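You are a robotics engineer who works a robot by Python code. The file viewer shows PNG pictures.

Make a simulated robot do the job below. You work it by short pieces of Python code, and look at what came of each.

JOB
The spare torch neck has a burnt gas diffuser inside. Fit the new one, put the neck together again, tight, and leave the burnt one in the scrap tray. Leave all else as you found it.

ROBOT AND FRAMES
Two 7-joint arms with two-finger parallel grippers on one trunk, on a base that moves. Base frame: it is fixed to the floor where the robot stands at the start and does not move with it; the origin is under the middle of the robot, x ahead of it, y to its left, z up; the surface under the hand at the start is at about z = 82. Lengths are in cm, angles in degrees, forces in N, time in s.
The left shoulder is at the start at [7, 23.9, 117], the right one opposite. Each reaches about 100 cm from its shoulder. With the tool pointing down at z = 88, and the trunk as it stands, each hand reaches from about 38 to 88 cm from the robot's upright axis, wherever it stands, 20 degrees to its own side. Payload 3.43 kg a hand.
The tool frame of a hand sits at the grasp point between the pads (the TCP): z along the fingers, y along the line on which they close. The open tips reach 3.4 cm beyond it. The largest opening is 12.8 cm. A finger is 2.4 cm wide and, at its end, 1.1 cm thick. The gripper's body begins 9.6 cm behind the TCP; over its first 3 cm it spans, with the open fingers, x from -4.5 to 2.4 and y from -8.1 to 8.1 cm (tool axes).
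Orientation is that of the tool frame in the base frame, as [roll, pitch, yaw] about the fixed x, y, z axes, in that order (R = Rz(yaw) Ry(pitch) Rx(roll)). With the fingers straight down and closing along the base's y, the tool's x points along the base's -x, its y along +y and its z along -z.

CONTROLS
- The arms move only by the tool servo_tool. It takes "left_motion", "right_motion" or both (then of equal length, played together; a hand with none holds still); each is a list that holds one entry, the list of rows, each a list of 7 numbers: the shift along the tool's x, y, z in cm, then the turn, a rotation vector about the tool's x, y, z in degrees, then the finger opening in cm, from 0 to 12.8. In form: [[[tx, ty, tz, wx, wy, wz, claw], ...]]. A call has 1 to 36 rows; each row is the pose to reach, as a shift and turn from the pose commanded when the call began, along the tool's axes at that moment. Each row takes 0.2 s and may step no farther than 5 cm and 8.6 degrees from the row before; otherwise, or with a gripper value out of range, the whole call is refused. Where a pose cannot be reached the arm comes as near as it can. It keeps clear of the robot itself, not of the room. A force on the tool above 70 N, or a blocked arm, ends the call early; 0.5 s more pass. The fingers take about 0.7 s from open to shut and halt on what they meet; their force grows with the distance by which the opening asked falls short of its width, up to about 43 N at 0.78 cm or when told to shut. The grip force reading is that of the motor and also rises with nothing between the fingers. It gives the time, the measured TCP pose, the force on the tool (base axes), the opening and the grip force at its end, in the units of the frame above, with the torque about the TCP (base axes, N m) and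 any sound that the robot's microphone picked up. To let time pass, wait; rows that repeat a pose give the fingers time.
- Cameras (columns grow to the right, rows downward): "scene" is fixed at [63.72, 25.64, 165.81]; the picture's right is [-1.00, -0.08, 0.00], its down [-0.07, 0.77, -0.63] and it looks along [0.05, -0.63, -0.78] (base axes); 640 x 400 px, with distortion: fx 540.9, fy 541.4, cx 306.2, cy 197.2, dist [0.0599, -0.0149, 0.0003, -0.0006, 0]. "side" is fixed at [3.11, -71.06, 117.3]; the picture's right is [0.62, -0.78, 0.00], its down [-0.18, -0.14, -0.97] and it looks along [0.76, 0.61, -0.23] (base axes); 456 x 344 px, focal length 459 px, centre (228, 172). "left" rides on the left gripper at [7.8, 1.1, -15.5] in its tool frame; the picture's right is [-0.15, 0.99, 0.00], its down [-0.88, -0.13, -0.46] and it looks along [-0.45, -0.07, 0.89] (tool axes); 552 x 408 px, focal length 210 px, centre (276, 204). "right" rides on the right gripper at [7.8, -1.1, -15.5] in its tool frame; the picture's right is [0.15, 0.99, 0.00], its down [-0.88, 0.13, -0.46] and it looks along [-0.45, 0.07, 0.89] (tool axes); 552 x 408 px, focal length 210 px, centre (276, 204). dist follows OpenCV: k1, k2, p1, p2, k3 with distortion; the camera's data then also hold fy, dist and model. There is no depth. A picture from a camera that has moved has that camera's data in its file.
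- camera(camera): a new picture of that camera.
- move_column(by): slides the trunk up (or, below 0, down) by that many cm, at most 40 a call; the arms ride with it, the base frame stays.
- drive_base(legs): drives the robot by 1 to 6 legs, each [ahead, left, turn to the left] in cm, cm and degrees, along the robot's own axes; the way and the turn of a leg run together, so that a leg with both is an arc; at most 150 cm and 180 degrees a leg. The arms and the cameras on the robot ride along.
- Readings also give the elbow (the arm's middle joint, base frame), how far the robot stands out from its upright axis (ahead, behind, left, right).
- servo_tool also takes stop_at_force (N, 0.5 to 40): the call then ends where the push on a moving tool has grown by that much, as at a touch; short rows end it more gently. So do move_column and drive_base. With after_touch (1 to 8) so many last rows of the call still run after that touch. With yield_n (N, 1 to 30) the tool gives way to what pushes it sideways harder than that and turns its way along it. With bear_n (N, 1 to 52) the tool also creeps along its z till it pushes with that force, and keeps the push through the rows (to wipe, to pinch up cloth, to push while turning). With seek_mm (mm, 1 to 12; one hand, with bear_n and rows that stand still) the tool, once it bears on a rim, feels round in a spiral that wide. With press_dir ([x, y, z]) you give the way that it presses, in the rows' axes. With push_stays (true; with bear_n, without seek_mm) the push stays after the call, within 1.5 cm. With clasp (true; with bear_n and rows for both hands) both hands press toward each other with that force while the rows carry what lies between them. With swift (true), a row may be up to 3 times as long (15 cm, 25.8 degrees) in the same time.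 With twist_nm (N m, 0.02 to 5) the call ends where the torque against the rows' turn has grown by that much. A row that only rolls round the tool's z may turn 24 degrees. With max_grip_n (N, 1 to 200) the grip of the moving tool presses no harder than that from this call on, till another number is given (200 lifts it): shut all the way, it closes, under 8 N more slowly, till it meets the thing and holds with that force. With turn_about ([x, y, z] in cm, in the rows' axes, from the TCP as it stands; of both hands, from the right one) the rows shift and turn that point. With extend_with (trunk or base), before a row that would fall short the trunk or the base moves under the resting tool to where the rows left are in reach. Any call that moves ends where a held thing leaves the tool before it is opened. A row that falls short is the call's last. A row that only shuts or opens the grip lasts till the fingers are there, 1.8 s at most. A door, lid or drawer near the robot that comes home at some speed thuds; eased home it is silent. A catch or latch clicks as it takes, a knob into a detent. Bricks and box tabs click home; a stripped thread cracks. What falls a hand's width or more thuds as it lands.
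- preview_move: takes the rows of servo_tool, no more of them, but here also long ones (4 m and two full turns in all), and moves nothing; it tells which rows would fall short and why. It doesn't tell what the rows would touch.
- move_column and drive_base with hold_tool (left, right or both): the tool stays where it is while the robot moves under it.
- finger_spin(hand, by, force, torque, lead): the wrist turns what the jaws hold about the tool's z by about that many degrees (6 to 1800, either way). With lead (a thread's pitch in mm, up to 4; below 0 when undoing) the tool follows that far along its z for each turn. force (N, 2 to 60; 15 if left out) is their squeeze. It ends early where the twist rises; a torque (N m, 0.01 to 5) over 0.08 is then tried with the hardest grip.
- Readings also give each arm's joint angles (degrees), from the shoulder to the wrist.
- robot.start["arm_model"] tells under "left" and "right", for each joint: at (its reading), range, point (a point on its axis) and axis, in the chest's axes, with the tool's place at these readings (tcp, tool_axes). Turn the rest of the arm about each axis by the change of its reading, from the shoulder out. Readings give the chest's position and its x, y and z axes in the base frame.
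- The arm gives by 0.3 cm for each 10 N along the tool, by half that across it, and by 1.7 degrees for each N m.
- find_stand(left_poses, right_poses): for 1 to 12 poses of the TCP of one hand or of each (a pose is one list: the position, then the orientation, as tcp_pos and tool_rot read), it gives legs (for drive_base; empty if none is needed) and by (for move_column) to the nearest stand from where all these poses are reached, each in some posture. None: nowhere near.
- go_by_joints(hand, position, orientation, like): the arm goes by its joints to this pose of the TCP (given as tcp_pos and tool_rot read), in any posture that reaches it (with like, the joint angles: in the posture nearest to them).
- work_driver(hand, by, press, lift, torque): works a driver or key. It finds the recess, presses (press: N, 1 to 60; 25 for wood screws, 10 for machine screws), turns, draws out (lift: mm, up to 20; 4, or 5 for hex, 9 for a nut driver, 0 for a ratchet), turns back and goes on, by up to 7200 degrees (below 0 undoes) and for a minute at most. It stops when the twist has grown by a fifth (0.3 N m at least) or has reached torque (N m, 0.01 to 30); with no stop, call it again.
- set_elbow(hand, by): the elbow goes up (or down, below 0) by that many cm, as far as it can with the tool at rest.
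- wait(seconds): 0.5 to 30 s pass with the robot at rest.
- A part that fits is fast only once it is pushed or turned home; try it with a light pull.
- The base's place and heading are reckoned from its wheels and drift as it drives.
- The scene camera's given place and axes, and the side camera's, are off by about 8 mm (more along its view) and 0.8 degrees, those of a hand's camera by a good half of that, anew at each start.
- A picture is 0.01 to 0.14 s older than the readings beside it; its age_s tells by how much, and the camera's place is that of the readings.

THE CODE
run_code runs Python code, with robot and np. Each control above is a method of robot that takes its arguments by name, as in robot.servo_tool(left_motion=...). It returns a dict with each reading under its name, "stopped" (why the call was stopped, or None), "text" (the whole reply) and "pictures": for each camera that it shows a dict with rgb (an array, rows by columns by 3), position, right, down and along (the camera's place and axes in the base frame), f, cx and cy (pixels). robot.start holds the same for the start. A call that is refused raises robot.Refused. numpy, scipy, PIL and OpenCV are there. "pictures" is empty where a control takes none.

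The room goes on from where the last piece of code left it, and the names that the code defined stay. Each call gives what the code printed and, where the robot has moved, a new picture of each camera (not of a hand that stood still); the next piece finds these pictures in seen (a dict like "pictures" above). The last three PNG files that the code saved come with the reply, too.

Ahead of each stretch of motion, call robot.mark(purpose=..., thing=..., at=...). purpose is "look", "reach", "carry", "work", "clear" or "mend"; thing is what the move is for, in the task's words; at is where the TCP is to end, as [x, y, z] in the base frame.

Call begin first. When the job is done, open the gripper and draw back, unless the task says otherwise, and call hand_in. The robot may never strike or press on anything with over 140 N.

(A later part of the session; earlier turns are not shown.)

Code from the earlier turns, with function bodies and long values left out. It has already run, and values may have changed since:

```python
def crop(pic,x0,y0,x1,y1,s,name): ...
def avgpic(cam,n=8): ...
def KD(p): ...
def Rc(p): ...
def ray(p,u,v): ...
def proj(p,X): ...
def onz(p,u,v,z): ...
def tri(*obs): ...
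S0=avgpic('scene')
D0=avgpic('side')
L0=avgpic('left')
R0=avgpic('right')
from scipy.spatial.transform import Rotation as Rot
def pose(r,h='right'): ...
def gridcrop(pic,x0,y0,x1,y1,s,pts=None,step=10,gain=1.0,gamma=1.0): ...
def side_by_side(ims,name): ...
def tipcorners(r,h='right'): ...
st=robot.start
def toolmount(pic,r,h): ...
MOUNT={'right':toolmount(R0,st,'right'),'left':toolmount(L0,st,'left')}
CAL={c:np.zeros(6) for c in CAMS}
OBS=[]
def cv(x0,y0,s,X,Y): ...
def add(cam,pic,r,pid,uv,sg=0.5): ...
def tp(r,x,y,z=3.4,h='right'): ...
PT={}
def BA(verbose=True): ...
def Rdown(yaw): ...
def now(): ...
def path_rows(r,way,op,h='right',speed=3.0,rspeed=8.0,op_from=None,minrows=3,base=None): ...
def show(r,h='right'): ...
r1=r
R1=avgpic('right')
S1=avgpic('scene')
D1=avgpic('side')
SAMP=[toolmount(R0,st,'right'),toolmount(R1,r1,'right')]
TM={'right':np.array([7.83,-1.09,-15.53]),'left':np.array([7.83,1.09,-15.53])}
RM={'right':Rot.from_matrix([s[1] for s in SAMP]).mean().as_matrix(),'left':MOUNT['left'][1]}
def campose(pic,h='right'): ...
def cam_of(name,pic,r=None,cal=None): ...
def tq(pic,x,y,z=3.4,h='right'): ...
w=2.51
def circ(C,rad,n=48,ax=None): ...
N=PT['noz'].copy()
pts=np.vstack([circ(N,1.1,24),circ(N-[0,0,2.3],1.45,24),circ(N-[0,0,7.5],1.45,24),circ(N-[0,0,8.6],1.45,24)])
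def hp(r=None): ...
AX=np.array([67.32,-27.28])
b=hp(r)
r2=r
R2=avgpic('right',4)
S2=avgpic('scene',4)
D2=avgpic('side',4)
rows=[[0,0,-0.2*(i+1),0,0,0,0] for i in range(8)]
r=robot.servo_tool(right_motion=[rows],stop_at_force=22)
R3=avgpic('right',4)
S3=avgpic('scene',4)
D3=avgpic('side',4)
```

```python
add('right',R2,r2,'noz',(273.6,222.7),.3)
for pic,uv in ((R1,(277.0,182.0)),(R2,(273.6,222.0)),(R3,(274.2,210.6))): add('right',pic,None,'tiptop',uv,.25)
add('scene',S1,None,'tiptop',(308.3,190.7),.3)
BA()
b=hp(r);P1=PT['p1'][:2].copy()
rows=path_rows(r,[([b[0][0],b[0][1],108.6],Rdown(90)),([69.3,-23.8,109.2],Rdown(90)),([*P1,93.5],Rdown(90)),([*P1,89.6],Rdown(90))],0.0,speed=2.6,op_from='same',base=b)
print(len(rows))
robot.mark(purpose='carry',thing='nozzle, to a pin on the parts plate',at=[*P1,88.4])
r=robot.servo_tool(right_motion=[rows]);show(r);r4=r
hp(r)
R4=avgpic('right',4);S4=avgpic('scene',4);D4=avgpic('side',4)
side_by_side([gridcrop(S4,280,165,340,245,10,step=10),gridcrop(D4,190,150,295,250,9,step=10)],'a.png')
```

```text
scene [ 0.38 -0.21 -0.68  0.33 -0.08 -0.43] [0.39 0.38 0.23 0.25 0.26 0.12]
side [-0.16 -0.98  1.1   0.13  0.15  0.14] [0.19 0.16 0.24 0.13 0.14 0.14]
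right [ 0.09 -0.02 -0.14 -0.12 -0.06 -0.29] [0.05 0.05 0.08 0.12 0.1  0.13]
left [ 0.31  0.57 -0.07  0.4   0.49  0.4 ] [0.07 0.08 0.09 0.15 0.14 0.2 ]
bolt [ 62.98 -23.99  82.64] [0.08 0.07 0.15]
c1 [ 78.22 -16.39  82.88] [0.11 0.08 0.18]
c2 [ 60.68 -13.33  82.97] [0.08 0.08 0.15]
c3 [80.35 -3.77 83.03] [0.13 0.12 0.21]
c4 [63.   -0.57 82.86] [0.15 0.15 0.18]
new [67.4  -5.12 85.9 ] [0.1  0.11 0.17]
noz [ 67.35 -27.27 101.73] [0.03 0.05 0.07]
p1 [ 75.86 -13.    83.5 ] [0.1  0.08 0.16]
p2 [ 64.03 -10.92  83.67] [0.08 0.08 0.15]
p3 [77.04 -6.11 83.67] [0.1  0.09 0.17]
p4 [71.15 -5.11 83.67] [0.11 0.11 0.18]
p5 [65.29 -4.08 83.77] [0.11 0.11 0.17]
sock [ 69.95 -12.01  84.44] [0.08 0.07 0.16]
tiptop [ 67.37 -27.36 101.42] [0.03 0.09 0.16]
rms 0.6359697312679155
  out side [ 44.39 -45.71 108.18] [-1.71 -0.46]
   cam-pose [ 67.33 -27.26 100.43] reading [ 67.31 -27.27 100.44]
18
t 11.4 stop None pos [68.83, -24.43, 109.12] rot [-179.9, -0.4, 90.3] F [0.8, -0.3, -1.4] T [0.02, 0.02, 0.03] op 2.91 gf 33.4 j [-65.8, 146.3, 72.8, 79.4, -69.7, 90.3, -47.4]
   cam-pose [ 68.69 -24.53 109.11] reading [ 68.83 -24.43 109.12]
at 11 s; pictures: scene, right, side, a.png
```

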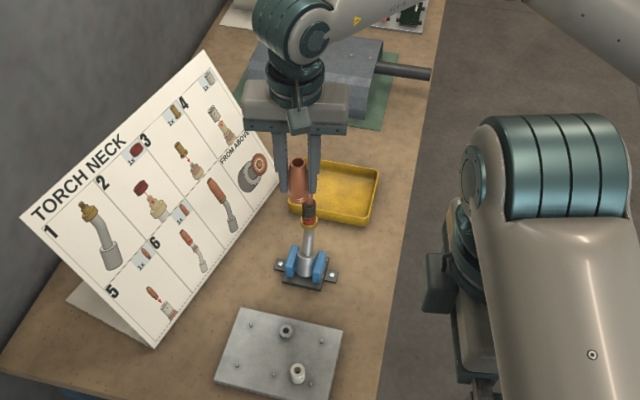

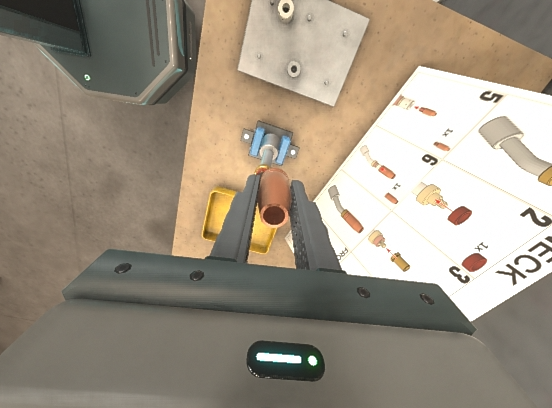

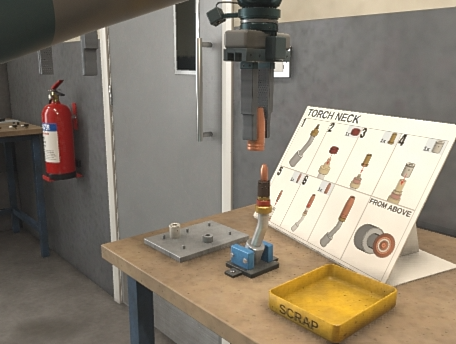

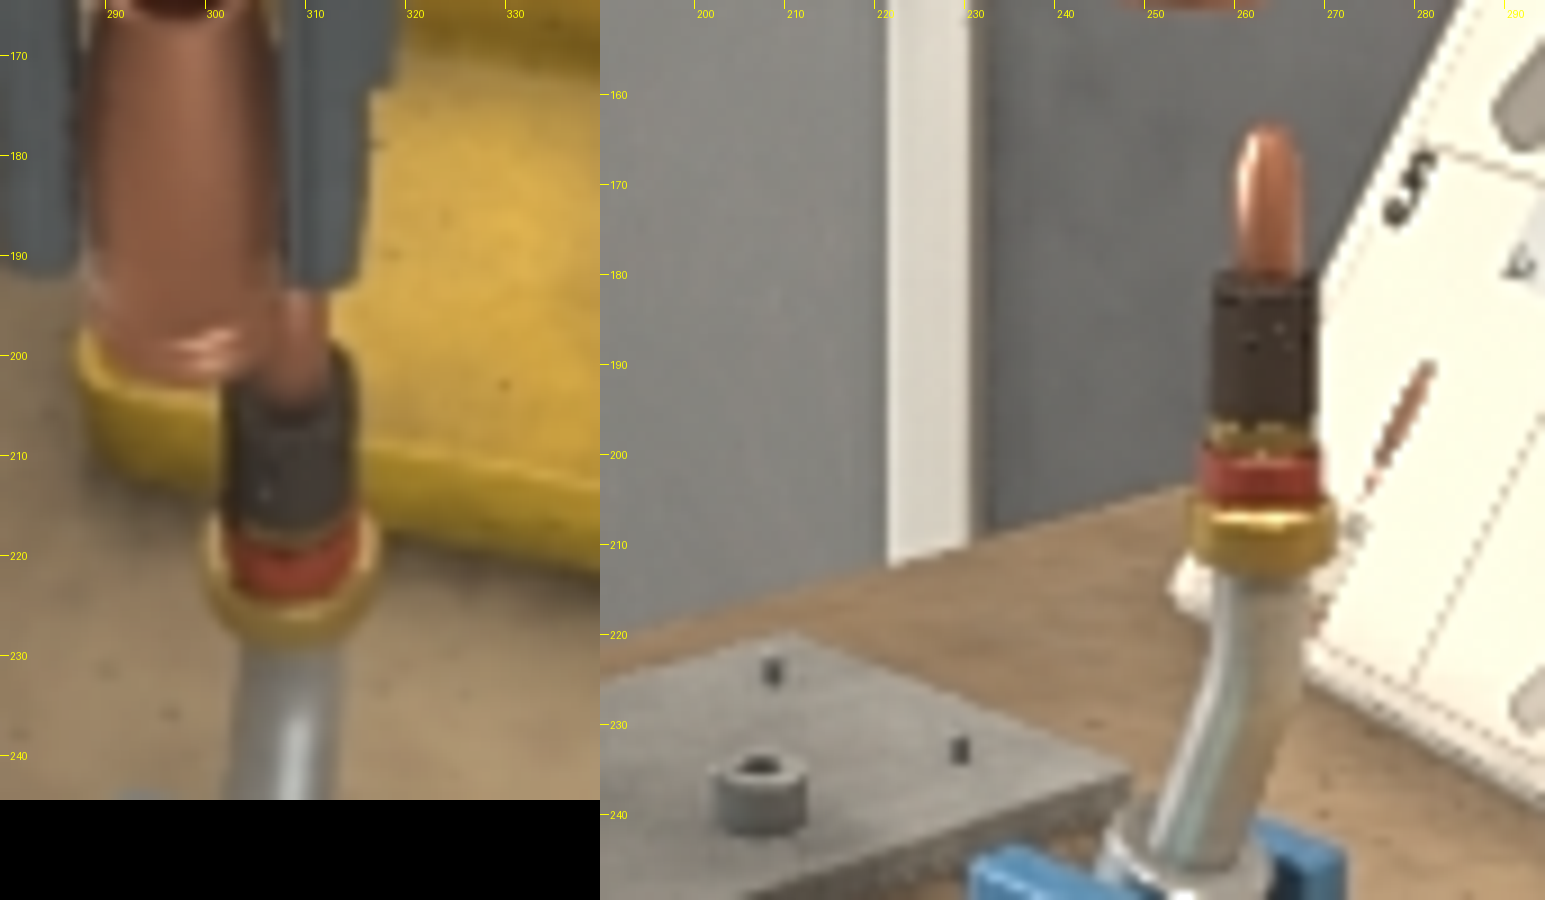

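```python
print(r['text'])
b=hp(r)
rows=path_rows(r,[([*P1,93.5],Rdown(90)),([*P1,89.6],Rdown(90))],0.0,speed=2.6,op_from='same',base=b)
print(robot.preview_move(right_motion=[rows])['text'])
```

```text
clock: 11.4
left_tcp_pos: [51.96, 5.58, 119.61]
left_tool_rot: [179.9, -0.1, -179.9]
left_ft_force: [-0.4, -0.3, -1.3]
left_wrist_torque: [-0.02, -0.03, 0.0]
left_opening: 12.81
left_finger_force: 0.1
left_joint angles: [110.5, 21.9, -75.5, 99.8, -66.6, 107.5, -95.9]
left_elbow: [44.85, 36.98, 132.08]
right_tcp_pos: [68.83, -24.43, 109.12]
right_tool_rot: [-179.9, -0.4, 90.3]
right_ft_force: [0.8, -0.3, -1.4]
right_wrist_torque: [0.02, 0.02, 0.03]
right_opening: 2.91
right_finger_force: 33.4
right_joint angles: [-65.8, 146.3, 72.8, 79.4, -69.7, 90.3, -47.4]
right_elbow: [41.64, -45.27, 131.33]
right hand out of reach, approached as far as the arm can: row 7 (row 7: joint 1, 2 at its end (1 is at the shoulder); short by 1.7 cm and 0.0 degrees)
right joints allow a turn about the tool's z of: [220.0, -120.0]
trunk travel left (down, up): [-65.0, 29.0]
robot x, y, heading: [0.09, 0.27, 0.0]
stands out: [75.4, 29.9, 44.1, 53.6]
chest position: [0.59, -0.1, 117.09]
chest axes: [[1.0, -0.0001, -0.0047], [0.0001, 1.0, 0.0006], [0.0047, -0.0006, 1.0]]
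heard: pop
   cam-pose [ 68.69 -24.53 109.11] reading [ 68.83 -24.43 109.12]
right hand would fall short: row 1, 2, 3, 4, 5, 6, 7, 8, 9, 10, 11, 12 (row 1: joint 1, 2 at its end (1 is at the shoulder); short by 0.6 cm and 0.0 degrees; another posture of the arm reaches the last pose; with extend_with the robot looks for a place from which the rows are in reach)
at 11 s; pictures: scene, side
```

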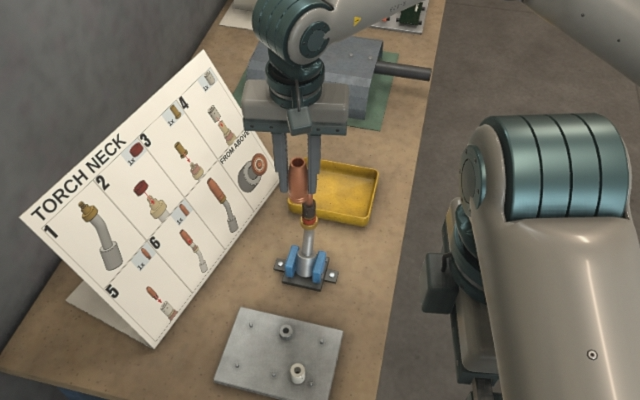

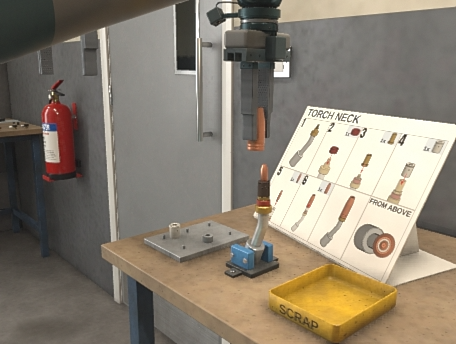

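```python
AM=st['arm_model']['right']
def fk(q,am=AM):
    T=np.eye(4)
    for i in range(7):
        a=np.array(am['axis'][i]);a=a/np.linalg.norm(a);p=np.array(am['point'][i]);R=Rot.from_rotvec(a*np.radians(q[i]-am['at'][i])).as_matrix()
        Ti=np.eye(4);Ti[:3,:3]=R;Ti[:3,3]=p-R@p;T=T@Ti
    return T[:3,:3]@np.array(am['tcp'])+T[:3,3],T[:3,:3]@np.array(am['tool_axes']).T
print(fk(r['right_joint angles'])[0]+r['chest position'],r['right_tcp_pos'])
rng=np.array(AM['range'])
from scipy.optimize import minimize
def margin(P,yaw,chest,q0):
    Rt=Rdown(yaw)
    def con(x):
        p,R=fk(x[:7]);return np.r_[p+chest-P,np.degrees(Rot.from_matrix(R@Rt.T).as_rotvec())*.5]
    s=minimize(lambda x:-x[7],np.r_[q0,0],constraints=[{'type':'eq','fun':con},{'type':'ineq','fun':lambda x:np.r_[x[:7]-rng[:,0]-x[7],rng[:,1]-x[:7]-x[7]]}],method='SLSQP',options={'maxiter':60,'ftol':1e-3})
    return (s.x[7] if np.abs(con(s.x)).max()<.1 else -99),s.x[:7]
print('tray',[onz(cam_of('scene',S0),*cv(200,150,5,*p),85) for p in((520,38),(892,100),(835,345),(440,262))])
print('sheet',[onz(cam_of('scene',S0),*p,82) for p in((154,349),(283,177))],'edge',[onz(cam_of('scene',S0),*p,82) for p in((378,398),(430,100))])
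T_={'neckhi':[67.35,-27.3,110],'necklo':[67.35,-27.3,98],'sock':[70,-12,87.5],'sockhi':[70,-12,103],'new':[67.4,-5.1,87],'newhi':[67.4,-5.1,100],'p1':[75.9,-13,88],'p1hi':[75.9,-13,100],'tray':[64,-41,88]}
print(list(T_))
for d in [(0,0,0),(0,0,-15),(0,15,0),(0,22,0),(8,15,0),(8,22,0),(8,22,-8),(12,20,0),(12,25,0),(12,25,-8),(0,28,0)]:
    print(d,[round(margin(np.array(P_),90,np.array([.55,-.1,117])+d,[-55,140,50,87,-63,72,-50])[0]) for P_ in T_.values()])
print(robot.find_stand(right_poses=[P_+[180,0,90] for P_ in T_.values()])['text'])
```

```text
[ 68.54 -24.35 109.73] [68.83, -24.43, 109.12]
tray [array([ 70.05, -49.7 ,  85.  ]), array([ 54.86, -47.42,  85.  ]), array([ 57.04, -35.  ,  85.  ]), array([ 72.16, -37.82,  85.  ])]
sheet [array([91.07, -8.33, 82.  ]), array([ 74.06, -46.6 ,  82.  ])] edge [array([54.85, -3.19, 82.  ]), array([ 42.43, -72.62,  82.  ])]
['neckhi', 'necklo', 'sock', 'sockhi', 'new', 'newhi', 'p1', 'p1hi', 'tray']
(0, 0, 0) [3, 2, -14, -11, -18, -16, -18, -16, 6]
(0, 0, -15) [-2, 3, -11, -15, -16, -19, -17, -21, 13]
(0, 15, 0) [11, 8, -5, 0, -7, -3, -10, -6, 7]
(0, 22, 0) [13, 10, -2, 4, -3, 2, -8, -3, 3]
(8, 15, 0) [20, 17, 1, 7, -3, 3, -3, 2, 18]
(8, 22, 0) [23, 20, 4, 12, 2, 8, 0, 6, 16]
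(8, 22, -8) [20, 22, 9, 13, 6, 10, 4, 7, 25]
(12, 20, 0) [27, 24, 6, 14, 3, 9, 3, 9, 24]
(12, 25, 0) [28, 26, 9, 17, 6, 13, 5, 11, 22]
(12, 25, -8) [22, 28, 14, 18, 11, 15, 9, 13, 32]
(0, 28, 0) [13, 10, 0, 6, -1, 5, -7, -1, -3]
legs: [[7.5, 7.5, 0.0]]
by: 0.0
at 11 s; pictures: scene, side
```

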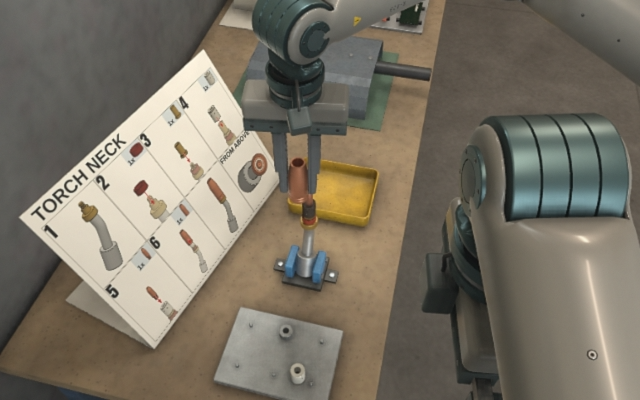

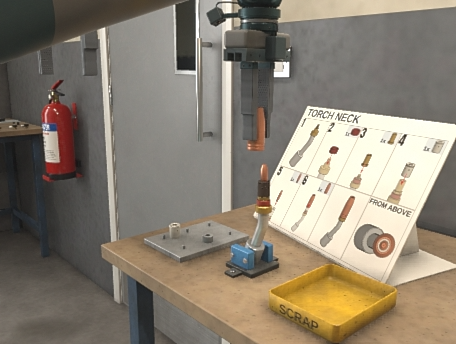

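```python
def rz(a): return Rot.from_euler('z',a,degrees=True).as_matrix()
print(list(T_))
for d in [(4,0,20,0),(7,0,20,0),(7,0,20,-6),(7,0,25,0),(10,0,20,0),(10,-5,25,0),(10,-5,25,-6),(7,-5,30,0),(8,0,28,0)]:
    out=[]
    for P_ in T_.values():
        Q=rz(-d[2])@(np.array(P_)-[d[0],d[1],0]); m,q=margin(Q,90-d[2],np.array([.55,-.1,117+d[3]]),[-55,140,50,87,-63,72,-30]);out.append(round(m))
    print(d,out,'ride to',rz(d[2])@np.array([68.7,-24.5,109])+[d[0],d[1],0])
cs=cam_of('scene',S0);cd=cam_of('side',D1)
print('sheet top',tri((cs,19,217),(cd,306,107)),onz(cs,203.5,49.5,104))
```

```text
['neckhi', 'necklo', 'sock', 'sockhi', 'new', 'newhi', 'p1', 'p1hi', 'tray']
(4, 0, 20, 0) [29, 30, 7, 15, 3, 9, 5, 11, 32] ride to [ 76.94   0.47 109.  ]
(7, 0, 20, 0) [30, 27, 9, 17, 3, 10, 7, 13, 26] ride to [ 79.94   0.47 109.  ]
(7, 0, 20, -6) [26, 29, 13, 18, 7, 11, 11, 15, 19] ride to [ 79.94   0.47 109.  ]
(7, 0, 25, 0) [30, 24, 14, 23, 8, 16, 12, 19, 19] ride to [ 79.62   6.83 109.  ]
(10, 0, 20, 0) [27, 22, 10, 18, 4, 11, 8, 15, 22] ride to [ 82.94   0.47 109.  ]
(10, -5, 25, 0) [23, 18, 10, 19, 4, 11, 9, 16, 18] ride to [ 82.62   1.83 109.  ]
(10, -5, 25, -6) [27, 20, 14, 20, 8, 12, 13, 18, 14] ride to [ 82.62   1.83 109.  ]
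(7, -5, 30, 0) [26, 21, 15, 24, 8, 16, 13, 21, -91] ride to [ 78.75   8.13 109.  ]
(8, 0, 28, 0) [27, 17, 18, 26, 11, 19, 16, 24, 15] ride to [ 80.16  10.62 109.  ]
sheet top (array([104.64, -14.31, 108.12]), [0.26, 0.26]) [ 89.45 -58.1  104.  ]
at 11 s; pictures: none, as the robot has not moved
```

```python
robot.mark(purpose='carry',thing='nozzle, to a pin on the parts plate (turn the base to bring the plate in reach)',at=[68.7,-24.5,109.1])
r=robot.drive_base(legs=[[6,1,25]],hold_tool='right');print(r['text']);r5=r
b=hp(r)
R5=avgpic('right',6);S5=avgpic('scene',6);D5=avgpic('side',6)
allp=np.array([PT[k] for k in PT])
side_by_side([gridcrop(R4,230,0,380,170,6,proj(cam_of('right',R4),allp),gamma=1.3),gridcrop(R5,230,0,380,170,6,proj(cam_of('right',R5),allp),gamma=1.3)],'a.png')
```

```text
clock: 15.9
left_tcp_pos: [50.26, 29.36, 119.61]
left_tool_rot: [179.8, 0.0, -154.7]
left_ft_force: [-1.8, -0.5, -0.3]
left_wrist_torque: [0.0, -0.01, 0.0]
left_opening: 12.81
left_finger_force: 0.1
left_joint angles: [110.5, 21.9, -75.5, 99.5, -66.6, 107.6, -96.2]
left_elbow: [30.67, 54.83, 132.29]
right_tcp_pos: [69.0, -24.21, 109.11]
right_tool_rot: [-180.0, -0.5, 90.1]
right_ft_force: [0.6, -1.1, -1.5]
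right_wrist_torque: [0.03, -0.03, -0.02]
right_opening: 2.91
right_finger_force: 33.5
right_joint angles: [-48.1, 101.5, 67.5, 110.1, -75.8, 104.3, -32.9]
right_elbow: [48.36, -49.99, 123.85]
trunk travel left (down, up): [-65.0, 29.0]
robot x, y, heading: [5.6, 2.48, 25.2]
stands out: [56.6, 29.9, 44.0, 73.0]
chest position: [6.07, 2.26, 116.87]
chest axes: [[0.9048, 0.4259, -0.0035], [-0.4259, 0.9048, 0.0016], [0.0039, 0.0, 1.0]]
   cam-pose [ 68.78 -24.27 109.24] reading [ 69.   -24.21 109.11]
at 16 s; pictures: scene, left, side, a.png
```

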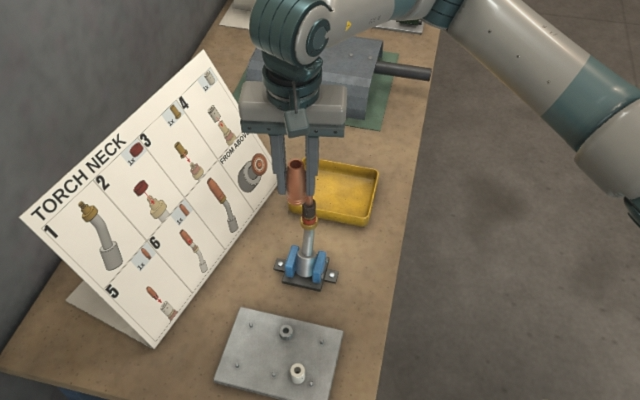

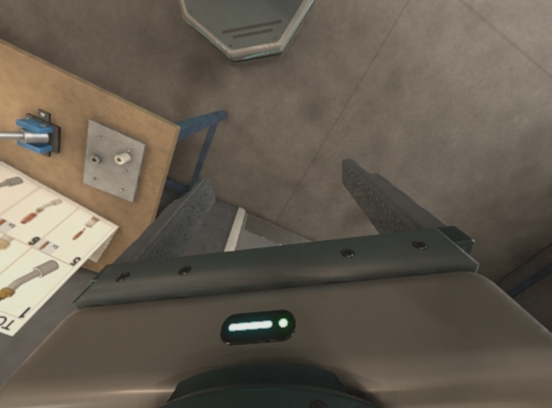

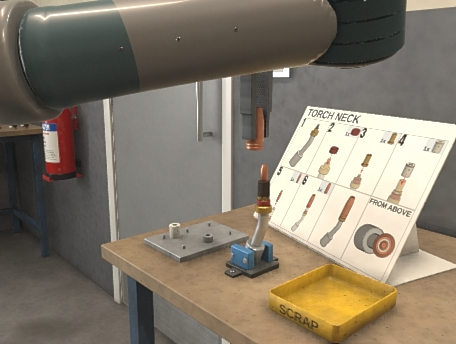

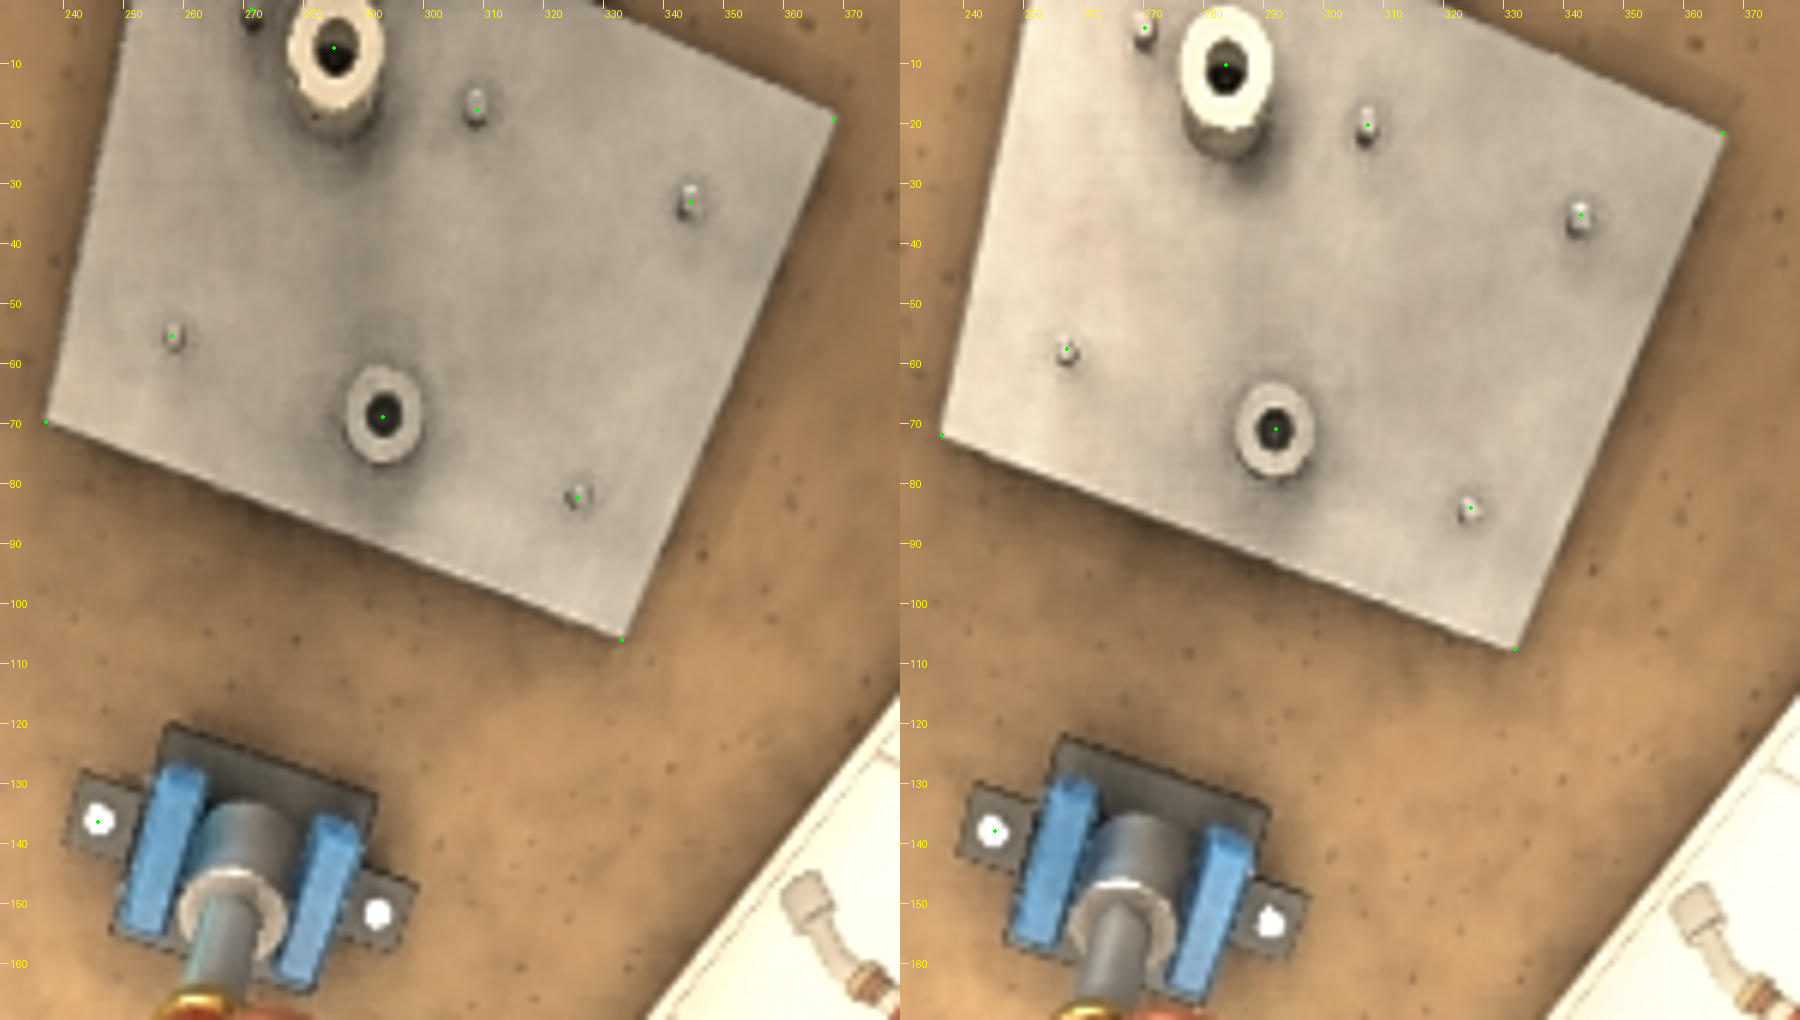

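```python
for k,xy in dict(sock=(384,414),new=(336,47),c2=(46,421),c1=(623,639),c3=(835,116),bolt=(99,819),p2=(174,334),p1=(579,494)).items(): add('right',R4,r4,k,cv(230,0,6,*xy),.5)
def go(way,op,purpose,thing,same=False,speed=2.6,rspeed=8.0,extra=None,base=None,**kw):
    global r
    b=base if base is not None else hp()
    rows=path_rows(r,way,op,speed=speed,rspeed=rspeed,op_from='same' if same else None,base=b)
    if extra: rows+=[rows[-1][:6]+[float(o)] for o in extra]
    t=robot.preview_move(right_motion=[rows])['text']
    if 'every row is in reach' not in t: raise RuntimeError(t)
    robot.mark(purpose=purpose,thing=thing,at=[round(float(x),2) for x in way[-1][0]])
    r=robot.servo_tool(right_motion=[rows],**kw);rep(r);return r
def rep(r):
    show(r)
    for l in r['text'].split('\n'):
        if not l.startswith(('clock','left_','right_tcp','right_tool','right_ft','right_wrist','right_open','right_finger','right_joint ','right_elbow','trunk','robot x','stands','chest','left joints')): print('   >',l)
    p,R=hp();print('   cam-pose',p,Rot.from_matrix(R).as_euler('xyz',degrees=True))
go([([*P1,94.0],Rdown(90)),([*P1,89.5],Rdown(90))],0.0,'carry','nozzle, to a pin on the parts plate',same=True)
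r6=r;R6=avgpic('right',6);S6=avgpic('scene',6);D6=avgpic('side',6)
side_by_side([gridcrop(S6,215,270,345,400,6),gridcrop(D6,150,170,270,270,7)],'a.png')
```

```text
t 19.0 stop None pos [76.03, -13.06, 89.22] rot [-179.9, 0.1, 90.0] F [-1.0, 0.6, -2.0] T [0.01, -0.01, -0.02] op 2.91 gf 33.8 j [-55.0, 126.9, 31.2, 102.1, -73.9, 58.3, -31.0]
   > right joints allow a turn about the tool's z of: [220.0, -140.0]
   cam-pose [ 75.83 -13.11  89.3 ] [-179.87    0.06   89.94]
at 19 s; pictures: scene, right, side, a.png
```

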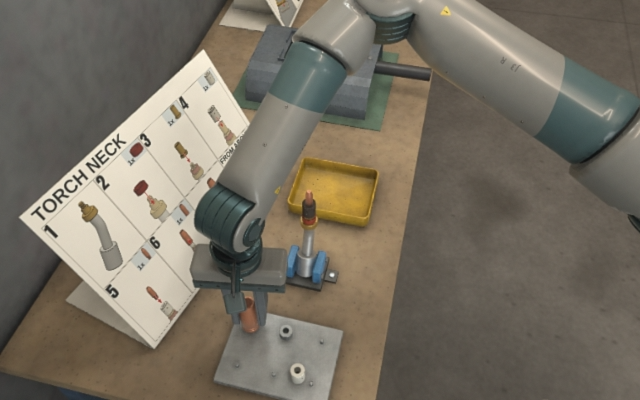

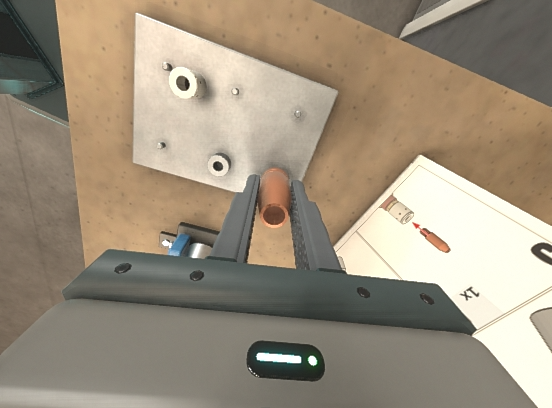

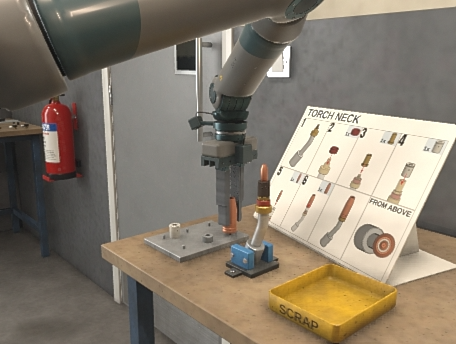

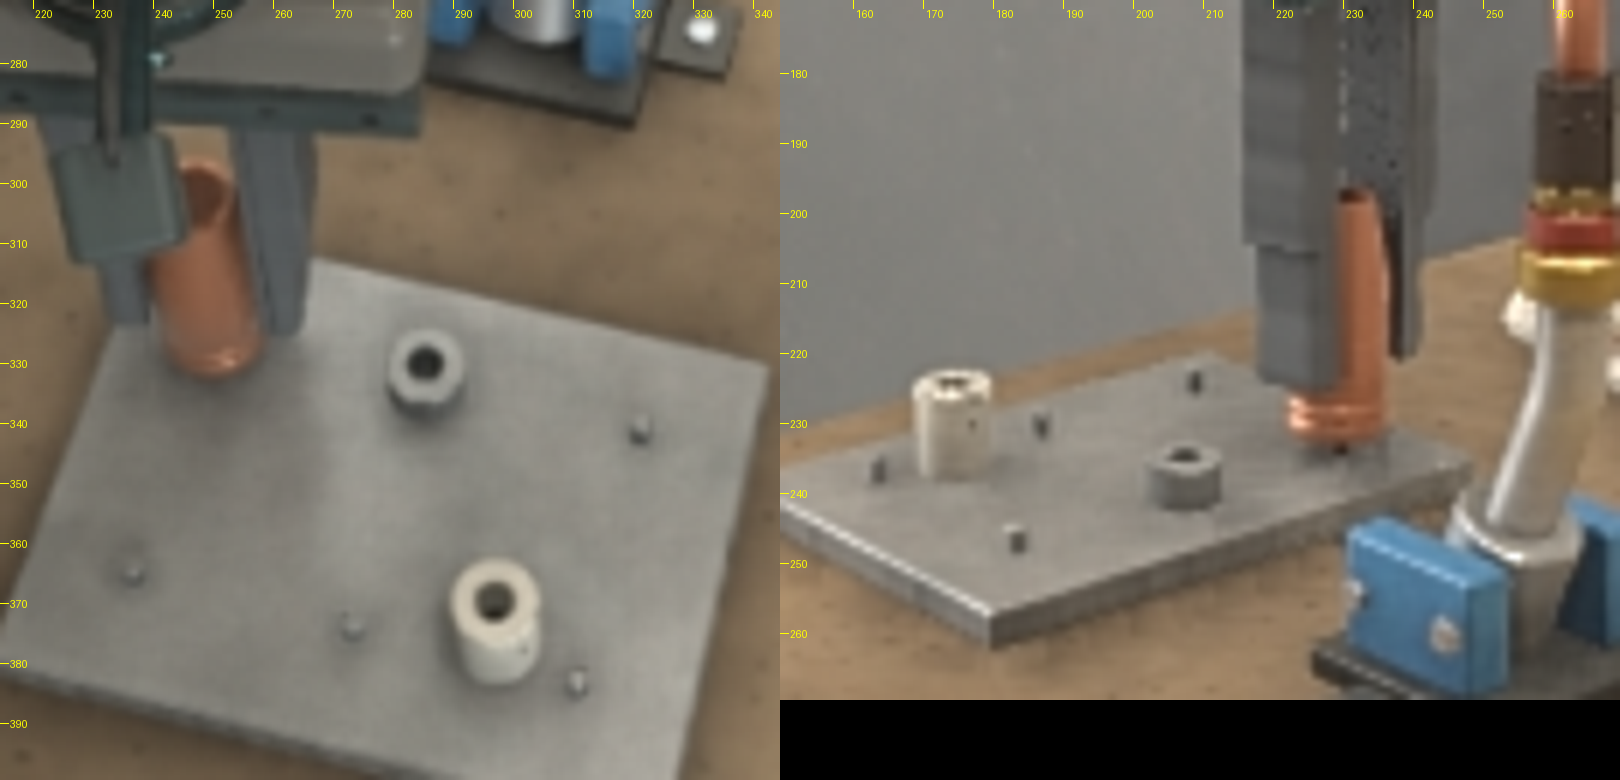

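```python
robot.mark(purpose='carry',thing='nozzle, set down over the pin',at=[*P1,88.4])
rows=[[0,0,z,0,0,0,0] for z in (0.3,0.55,0.7,0.8,0.9,1.0,1.1,1.2,1.3,1.4)]
r=robot.servo_tool(right_motion=[rows],stop_at_force=4);rep(r);r7=r
R7=avgpic('right',6);S7=avgpic('scene',6);D7=avgpic('side',6)
allp=np.array([PT[k] for k in PT])
gridcrop(R7,120,0,350,240,6,proj(cam_of('right',R7),allp),gamma=1.2).save('a.png')
side_by_side([gridcrop(S7,290,180,330,235,14,step=5),gridcrop(D7,245,155,285,220,14,step=5),gridcrop(D7,210,205,250,245,10,step=5)],'b.png')
```

```text
t 21.1 stop stopped in row 8 (right hand): the force on the tool changed by as much as was asked; the commanded pose now lies on the row's line, as far along as the tool got pos [76.2, -12.9, 88.52] rot [-179.9, 0.2, 90.0] F [-0.9, -0.7, -1.7] T [0.0, -0.02, 0.01] op 2.91 gf 34.0 j [-55.9, 127.3, 31.1, 101.7, -74.0, 57.5, -30.9]
   > right joints allow a turn about the tool's z of: [220.0, -140.0]
   > stopped in row 8 (right hand): the force on the tool changed by as much as was asked; the commanded pose now lies on the row's line, as far along as the tool got
   cam-pose [ 75.99 -12.82  88.49] [-179.91    0.19   90.06]
at 21 s; pictures: scene, right, side, a.png, b.png
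```

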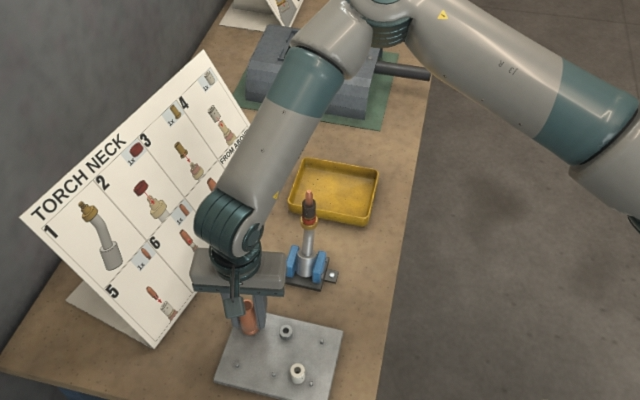

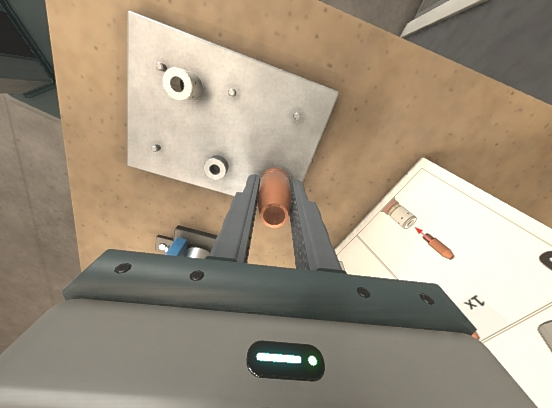

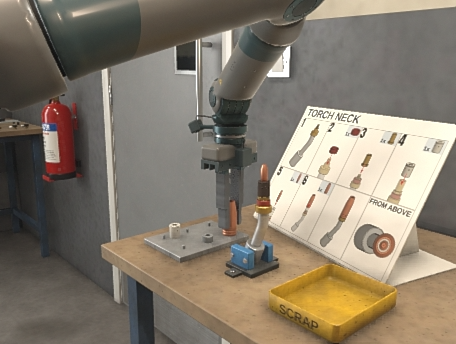

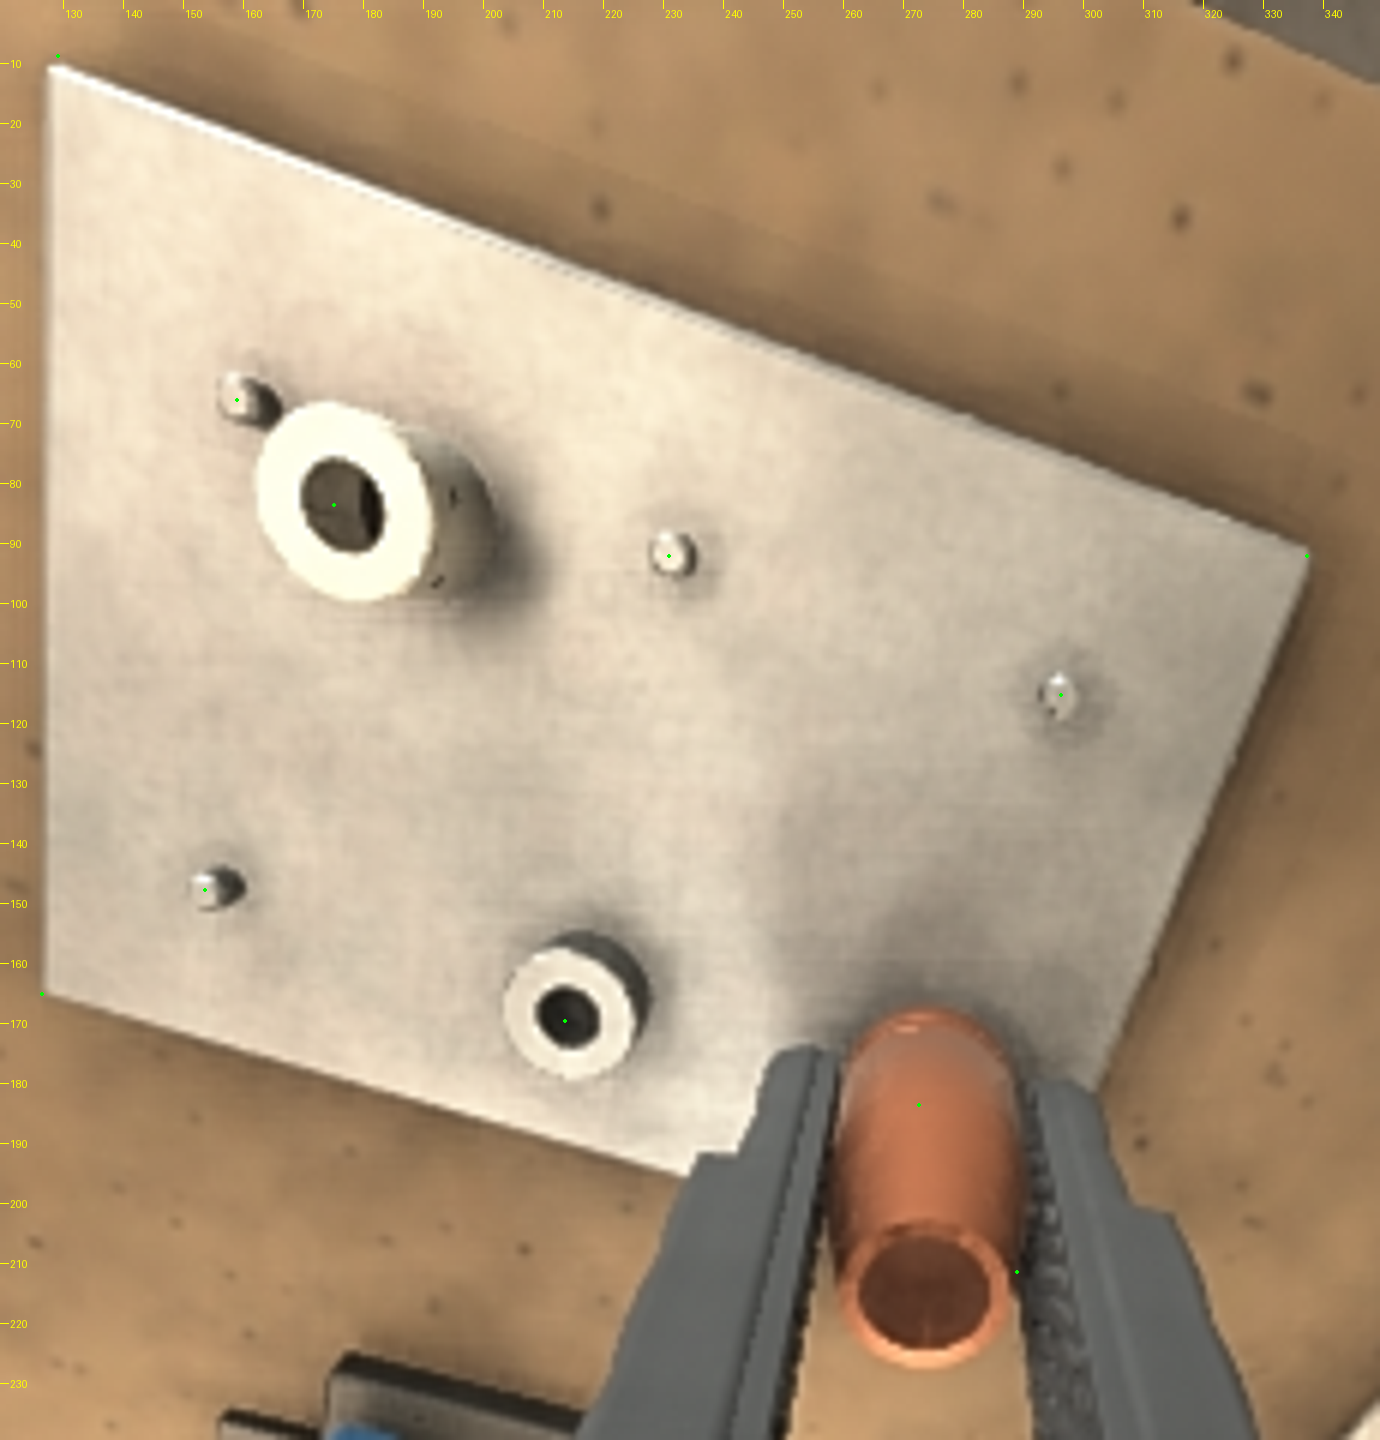

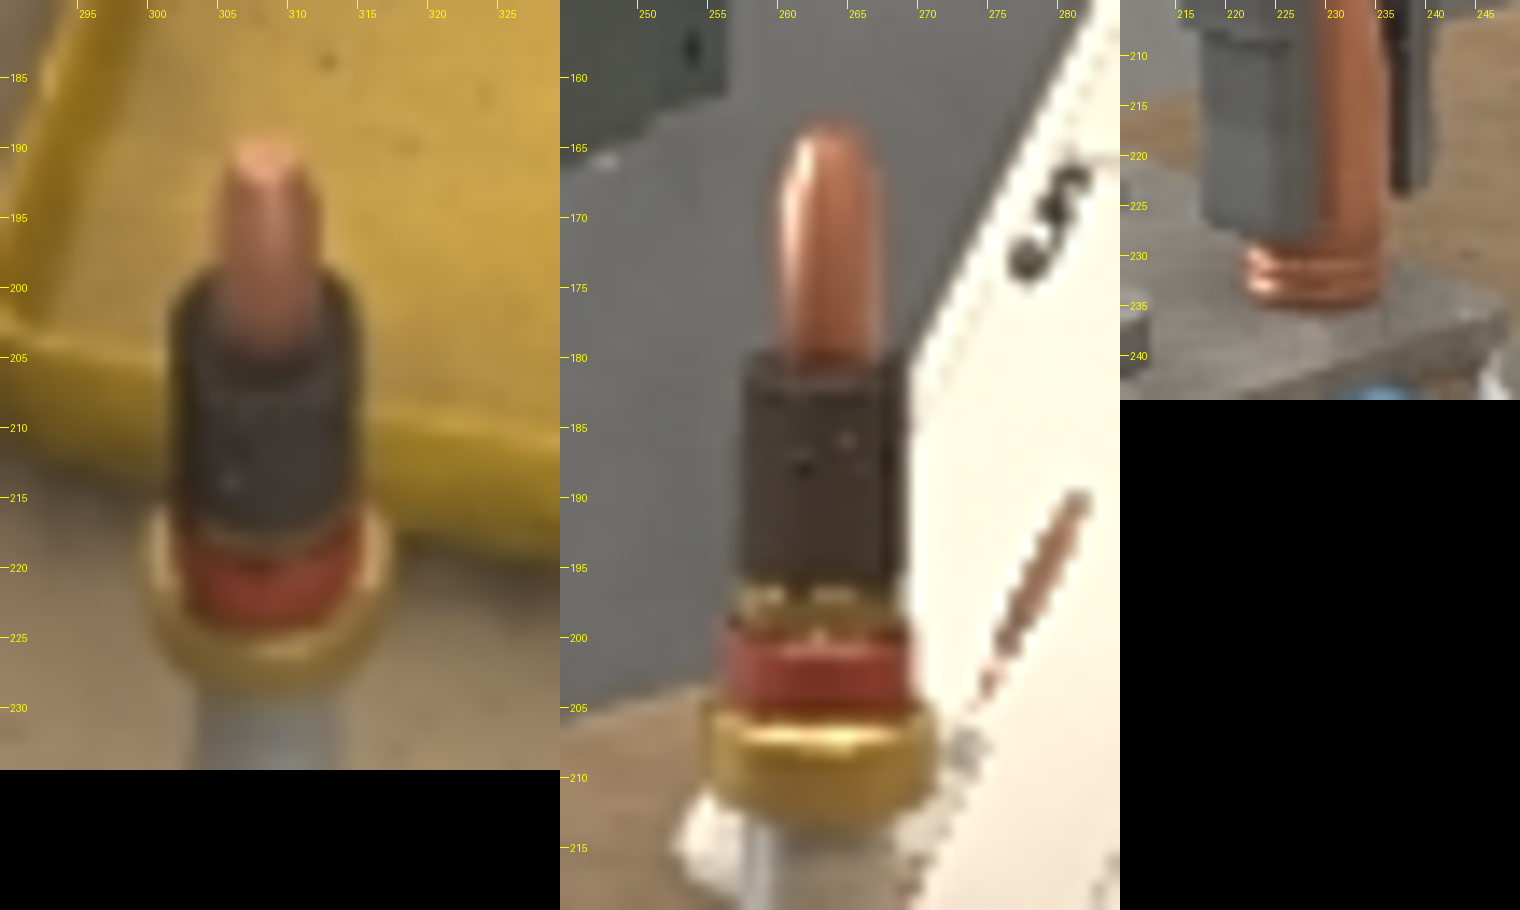

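```python
NOZ_PARK=hp()[0].copy()
b=hp()
robot.mark(purpose='clear',thing='nozzle',at=[float(b[0][0]),float(b[0][1]),95.0])
rows=[[0,0,0,0,0,0,4.4]]+[[0,0,-z,0,0,0,4.4] for z in (0.5,2.0,4.2)]
way=[([b[0][0],b[0][1],95.0],Rdown(90)),([72.5,-18.5,103.5],Rdown(90)),([67.35,-27.3,106.3],Rdown(90))]
rows=[[0,0,0,0,0,0,4.4]]+path_rows(r,way,4.4,speed=2.8,op_from='same',base=b)
for i in range(len(rows)):
    if i>=6: rows[i][6]=max(3.0,4.4-0.35*(i-5))
print(robot.preview_move(right_motion=[rows])['text'])
robot.mark(purpose='reach',thing='contact tip',at=[67.35,-27.3,106.3])
r=robot.servo_tool(right_motion=[rows]);rep(r);r8=r
R8=avgpic('right',6);S8=avgpic('scene',6);D8=avgpic('side',6)
allp=np.array([PT[k] for k in PT])
side_by_side([gridcrop(R8,240,145,315,215,12,proj(cam_of('right',R8),allp),step=5),gridcrop(S8,285,170,335,235,12,step=5)],'a.png')
gridcrop(R8,235,0,385,160,7,proj(cam_of('right',R8),allp),gamma=1.3).save('b.png')
```

```text
every row is in reach
t 24.6 stop None pos [67.34, -27.39, 106.22] rot [179.7, 0.0, 90.0] F [0.4, 0.4, -0.3] T [0.02, 0.03, -0.03] op 3.02 gf 0.1 j [-11.5, 101.2, 23.7, 113.6, -75.5, 96.1, -37.0]
   > right joints allow a turn about the tool's z of: [240.0, -130.0]
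   cam-pose [ 67.37 -27.37 106.23] [179.75   0.07  89.93]
at 25 s; pictures: scene, right, side, a.png, b.png
```

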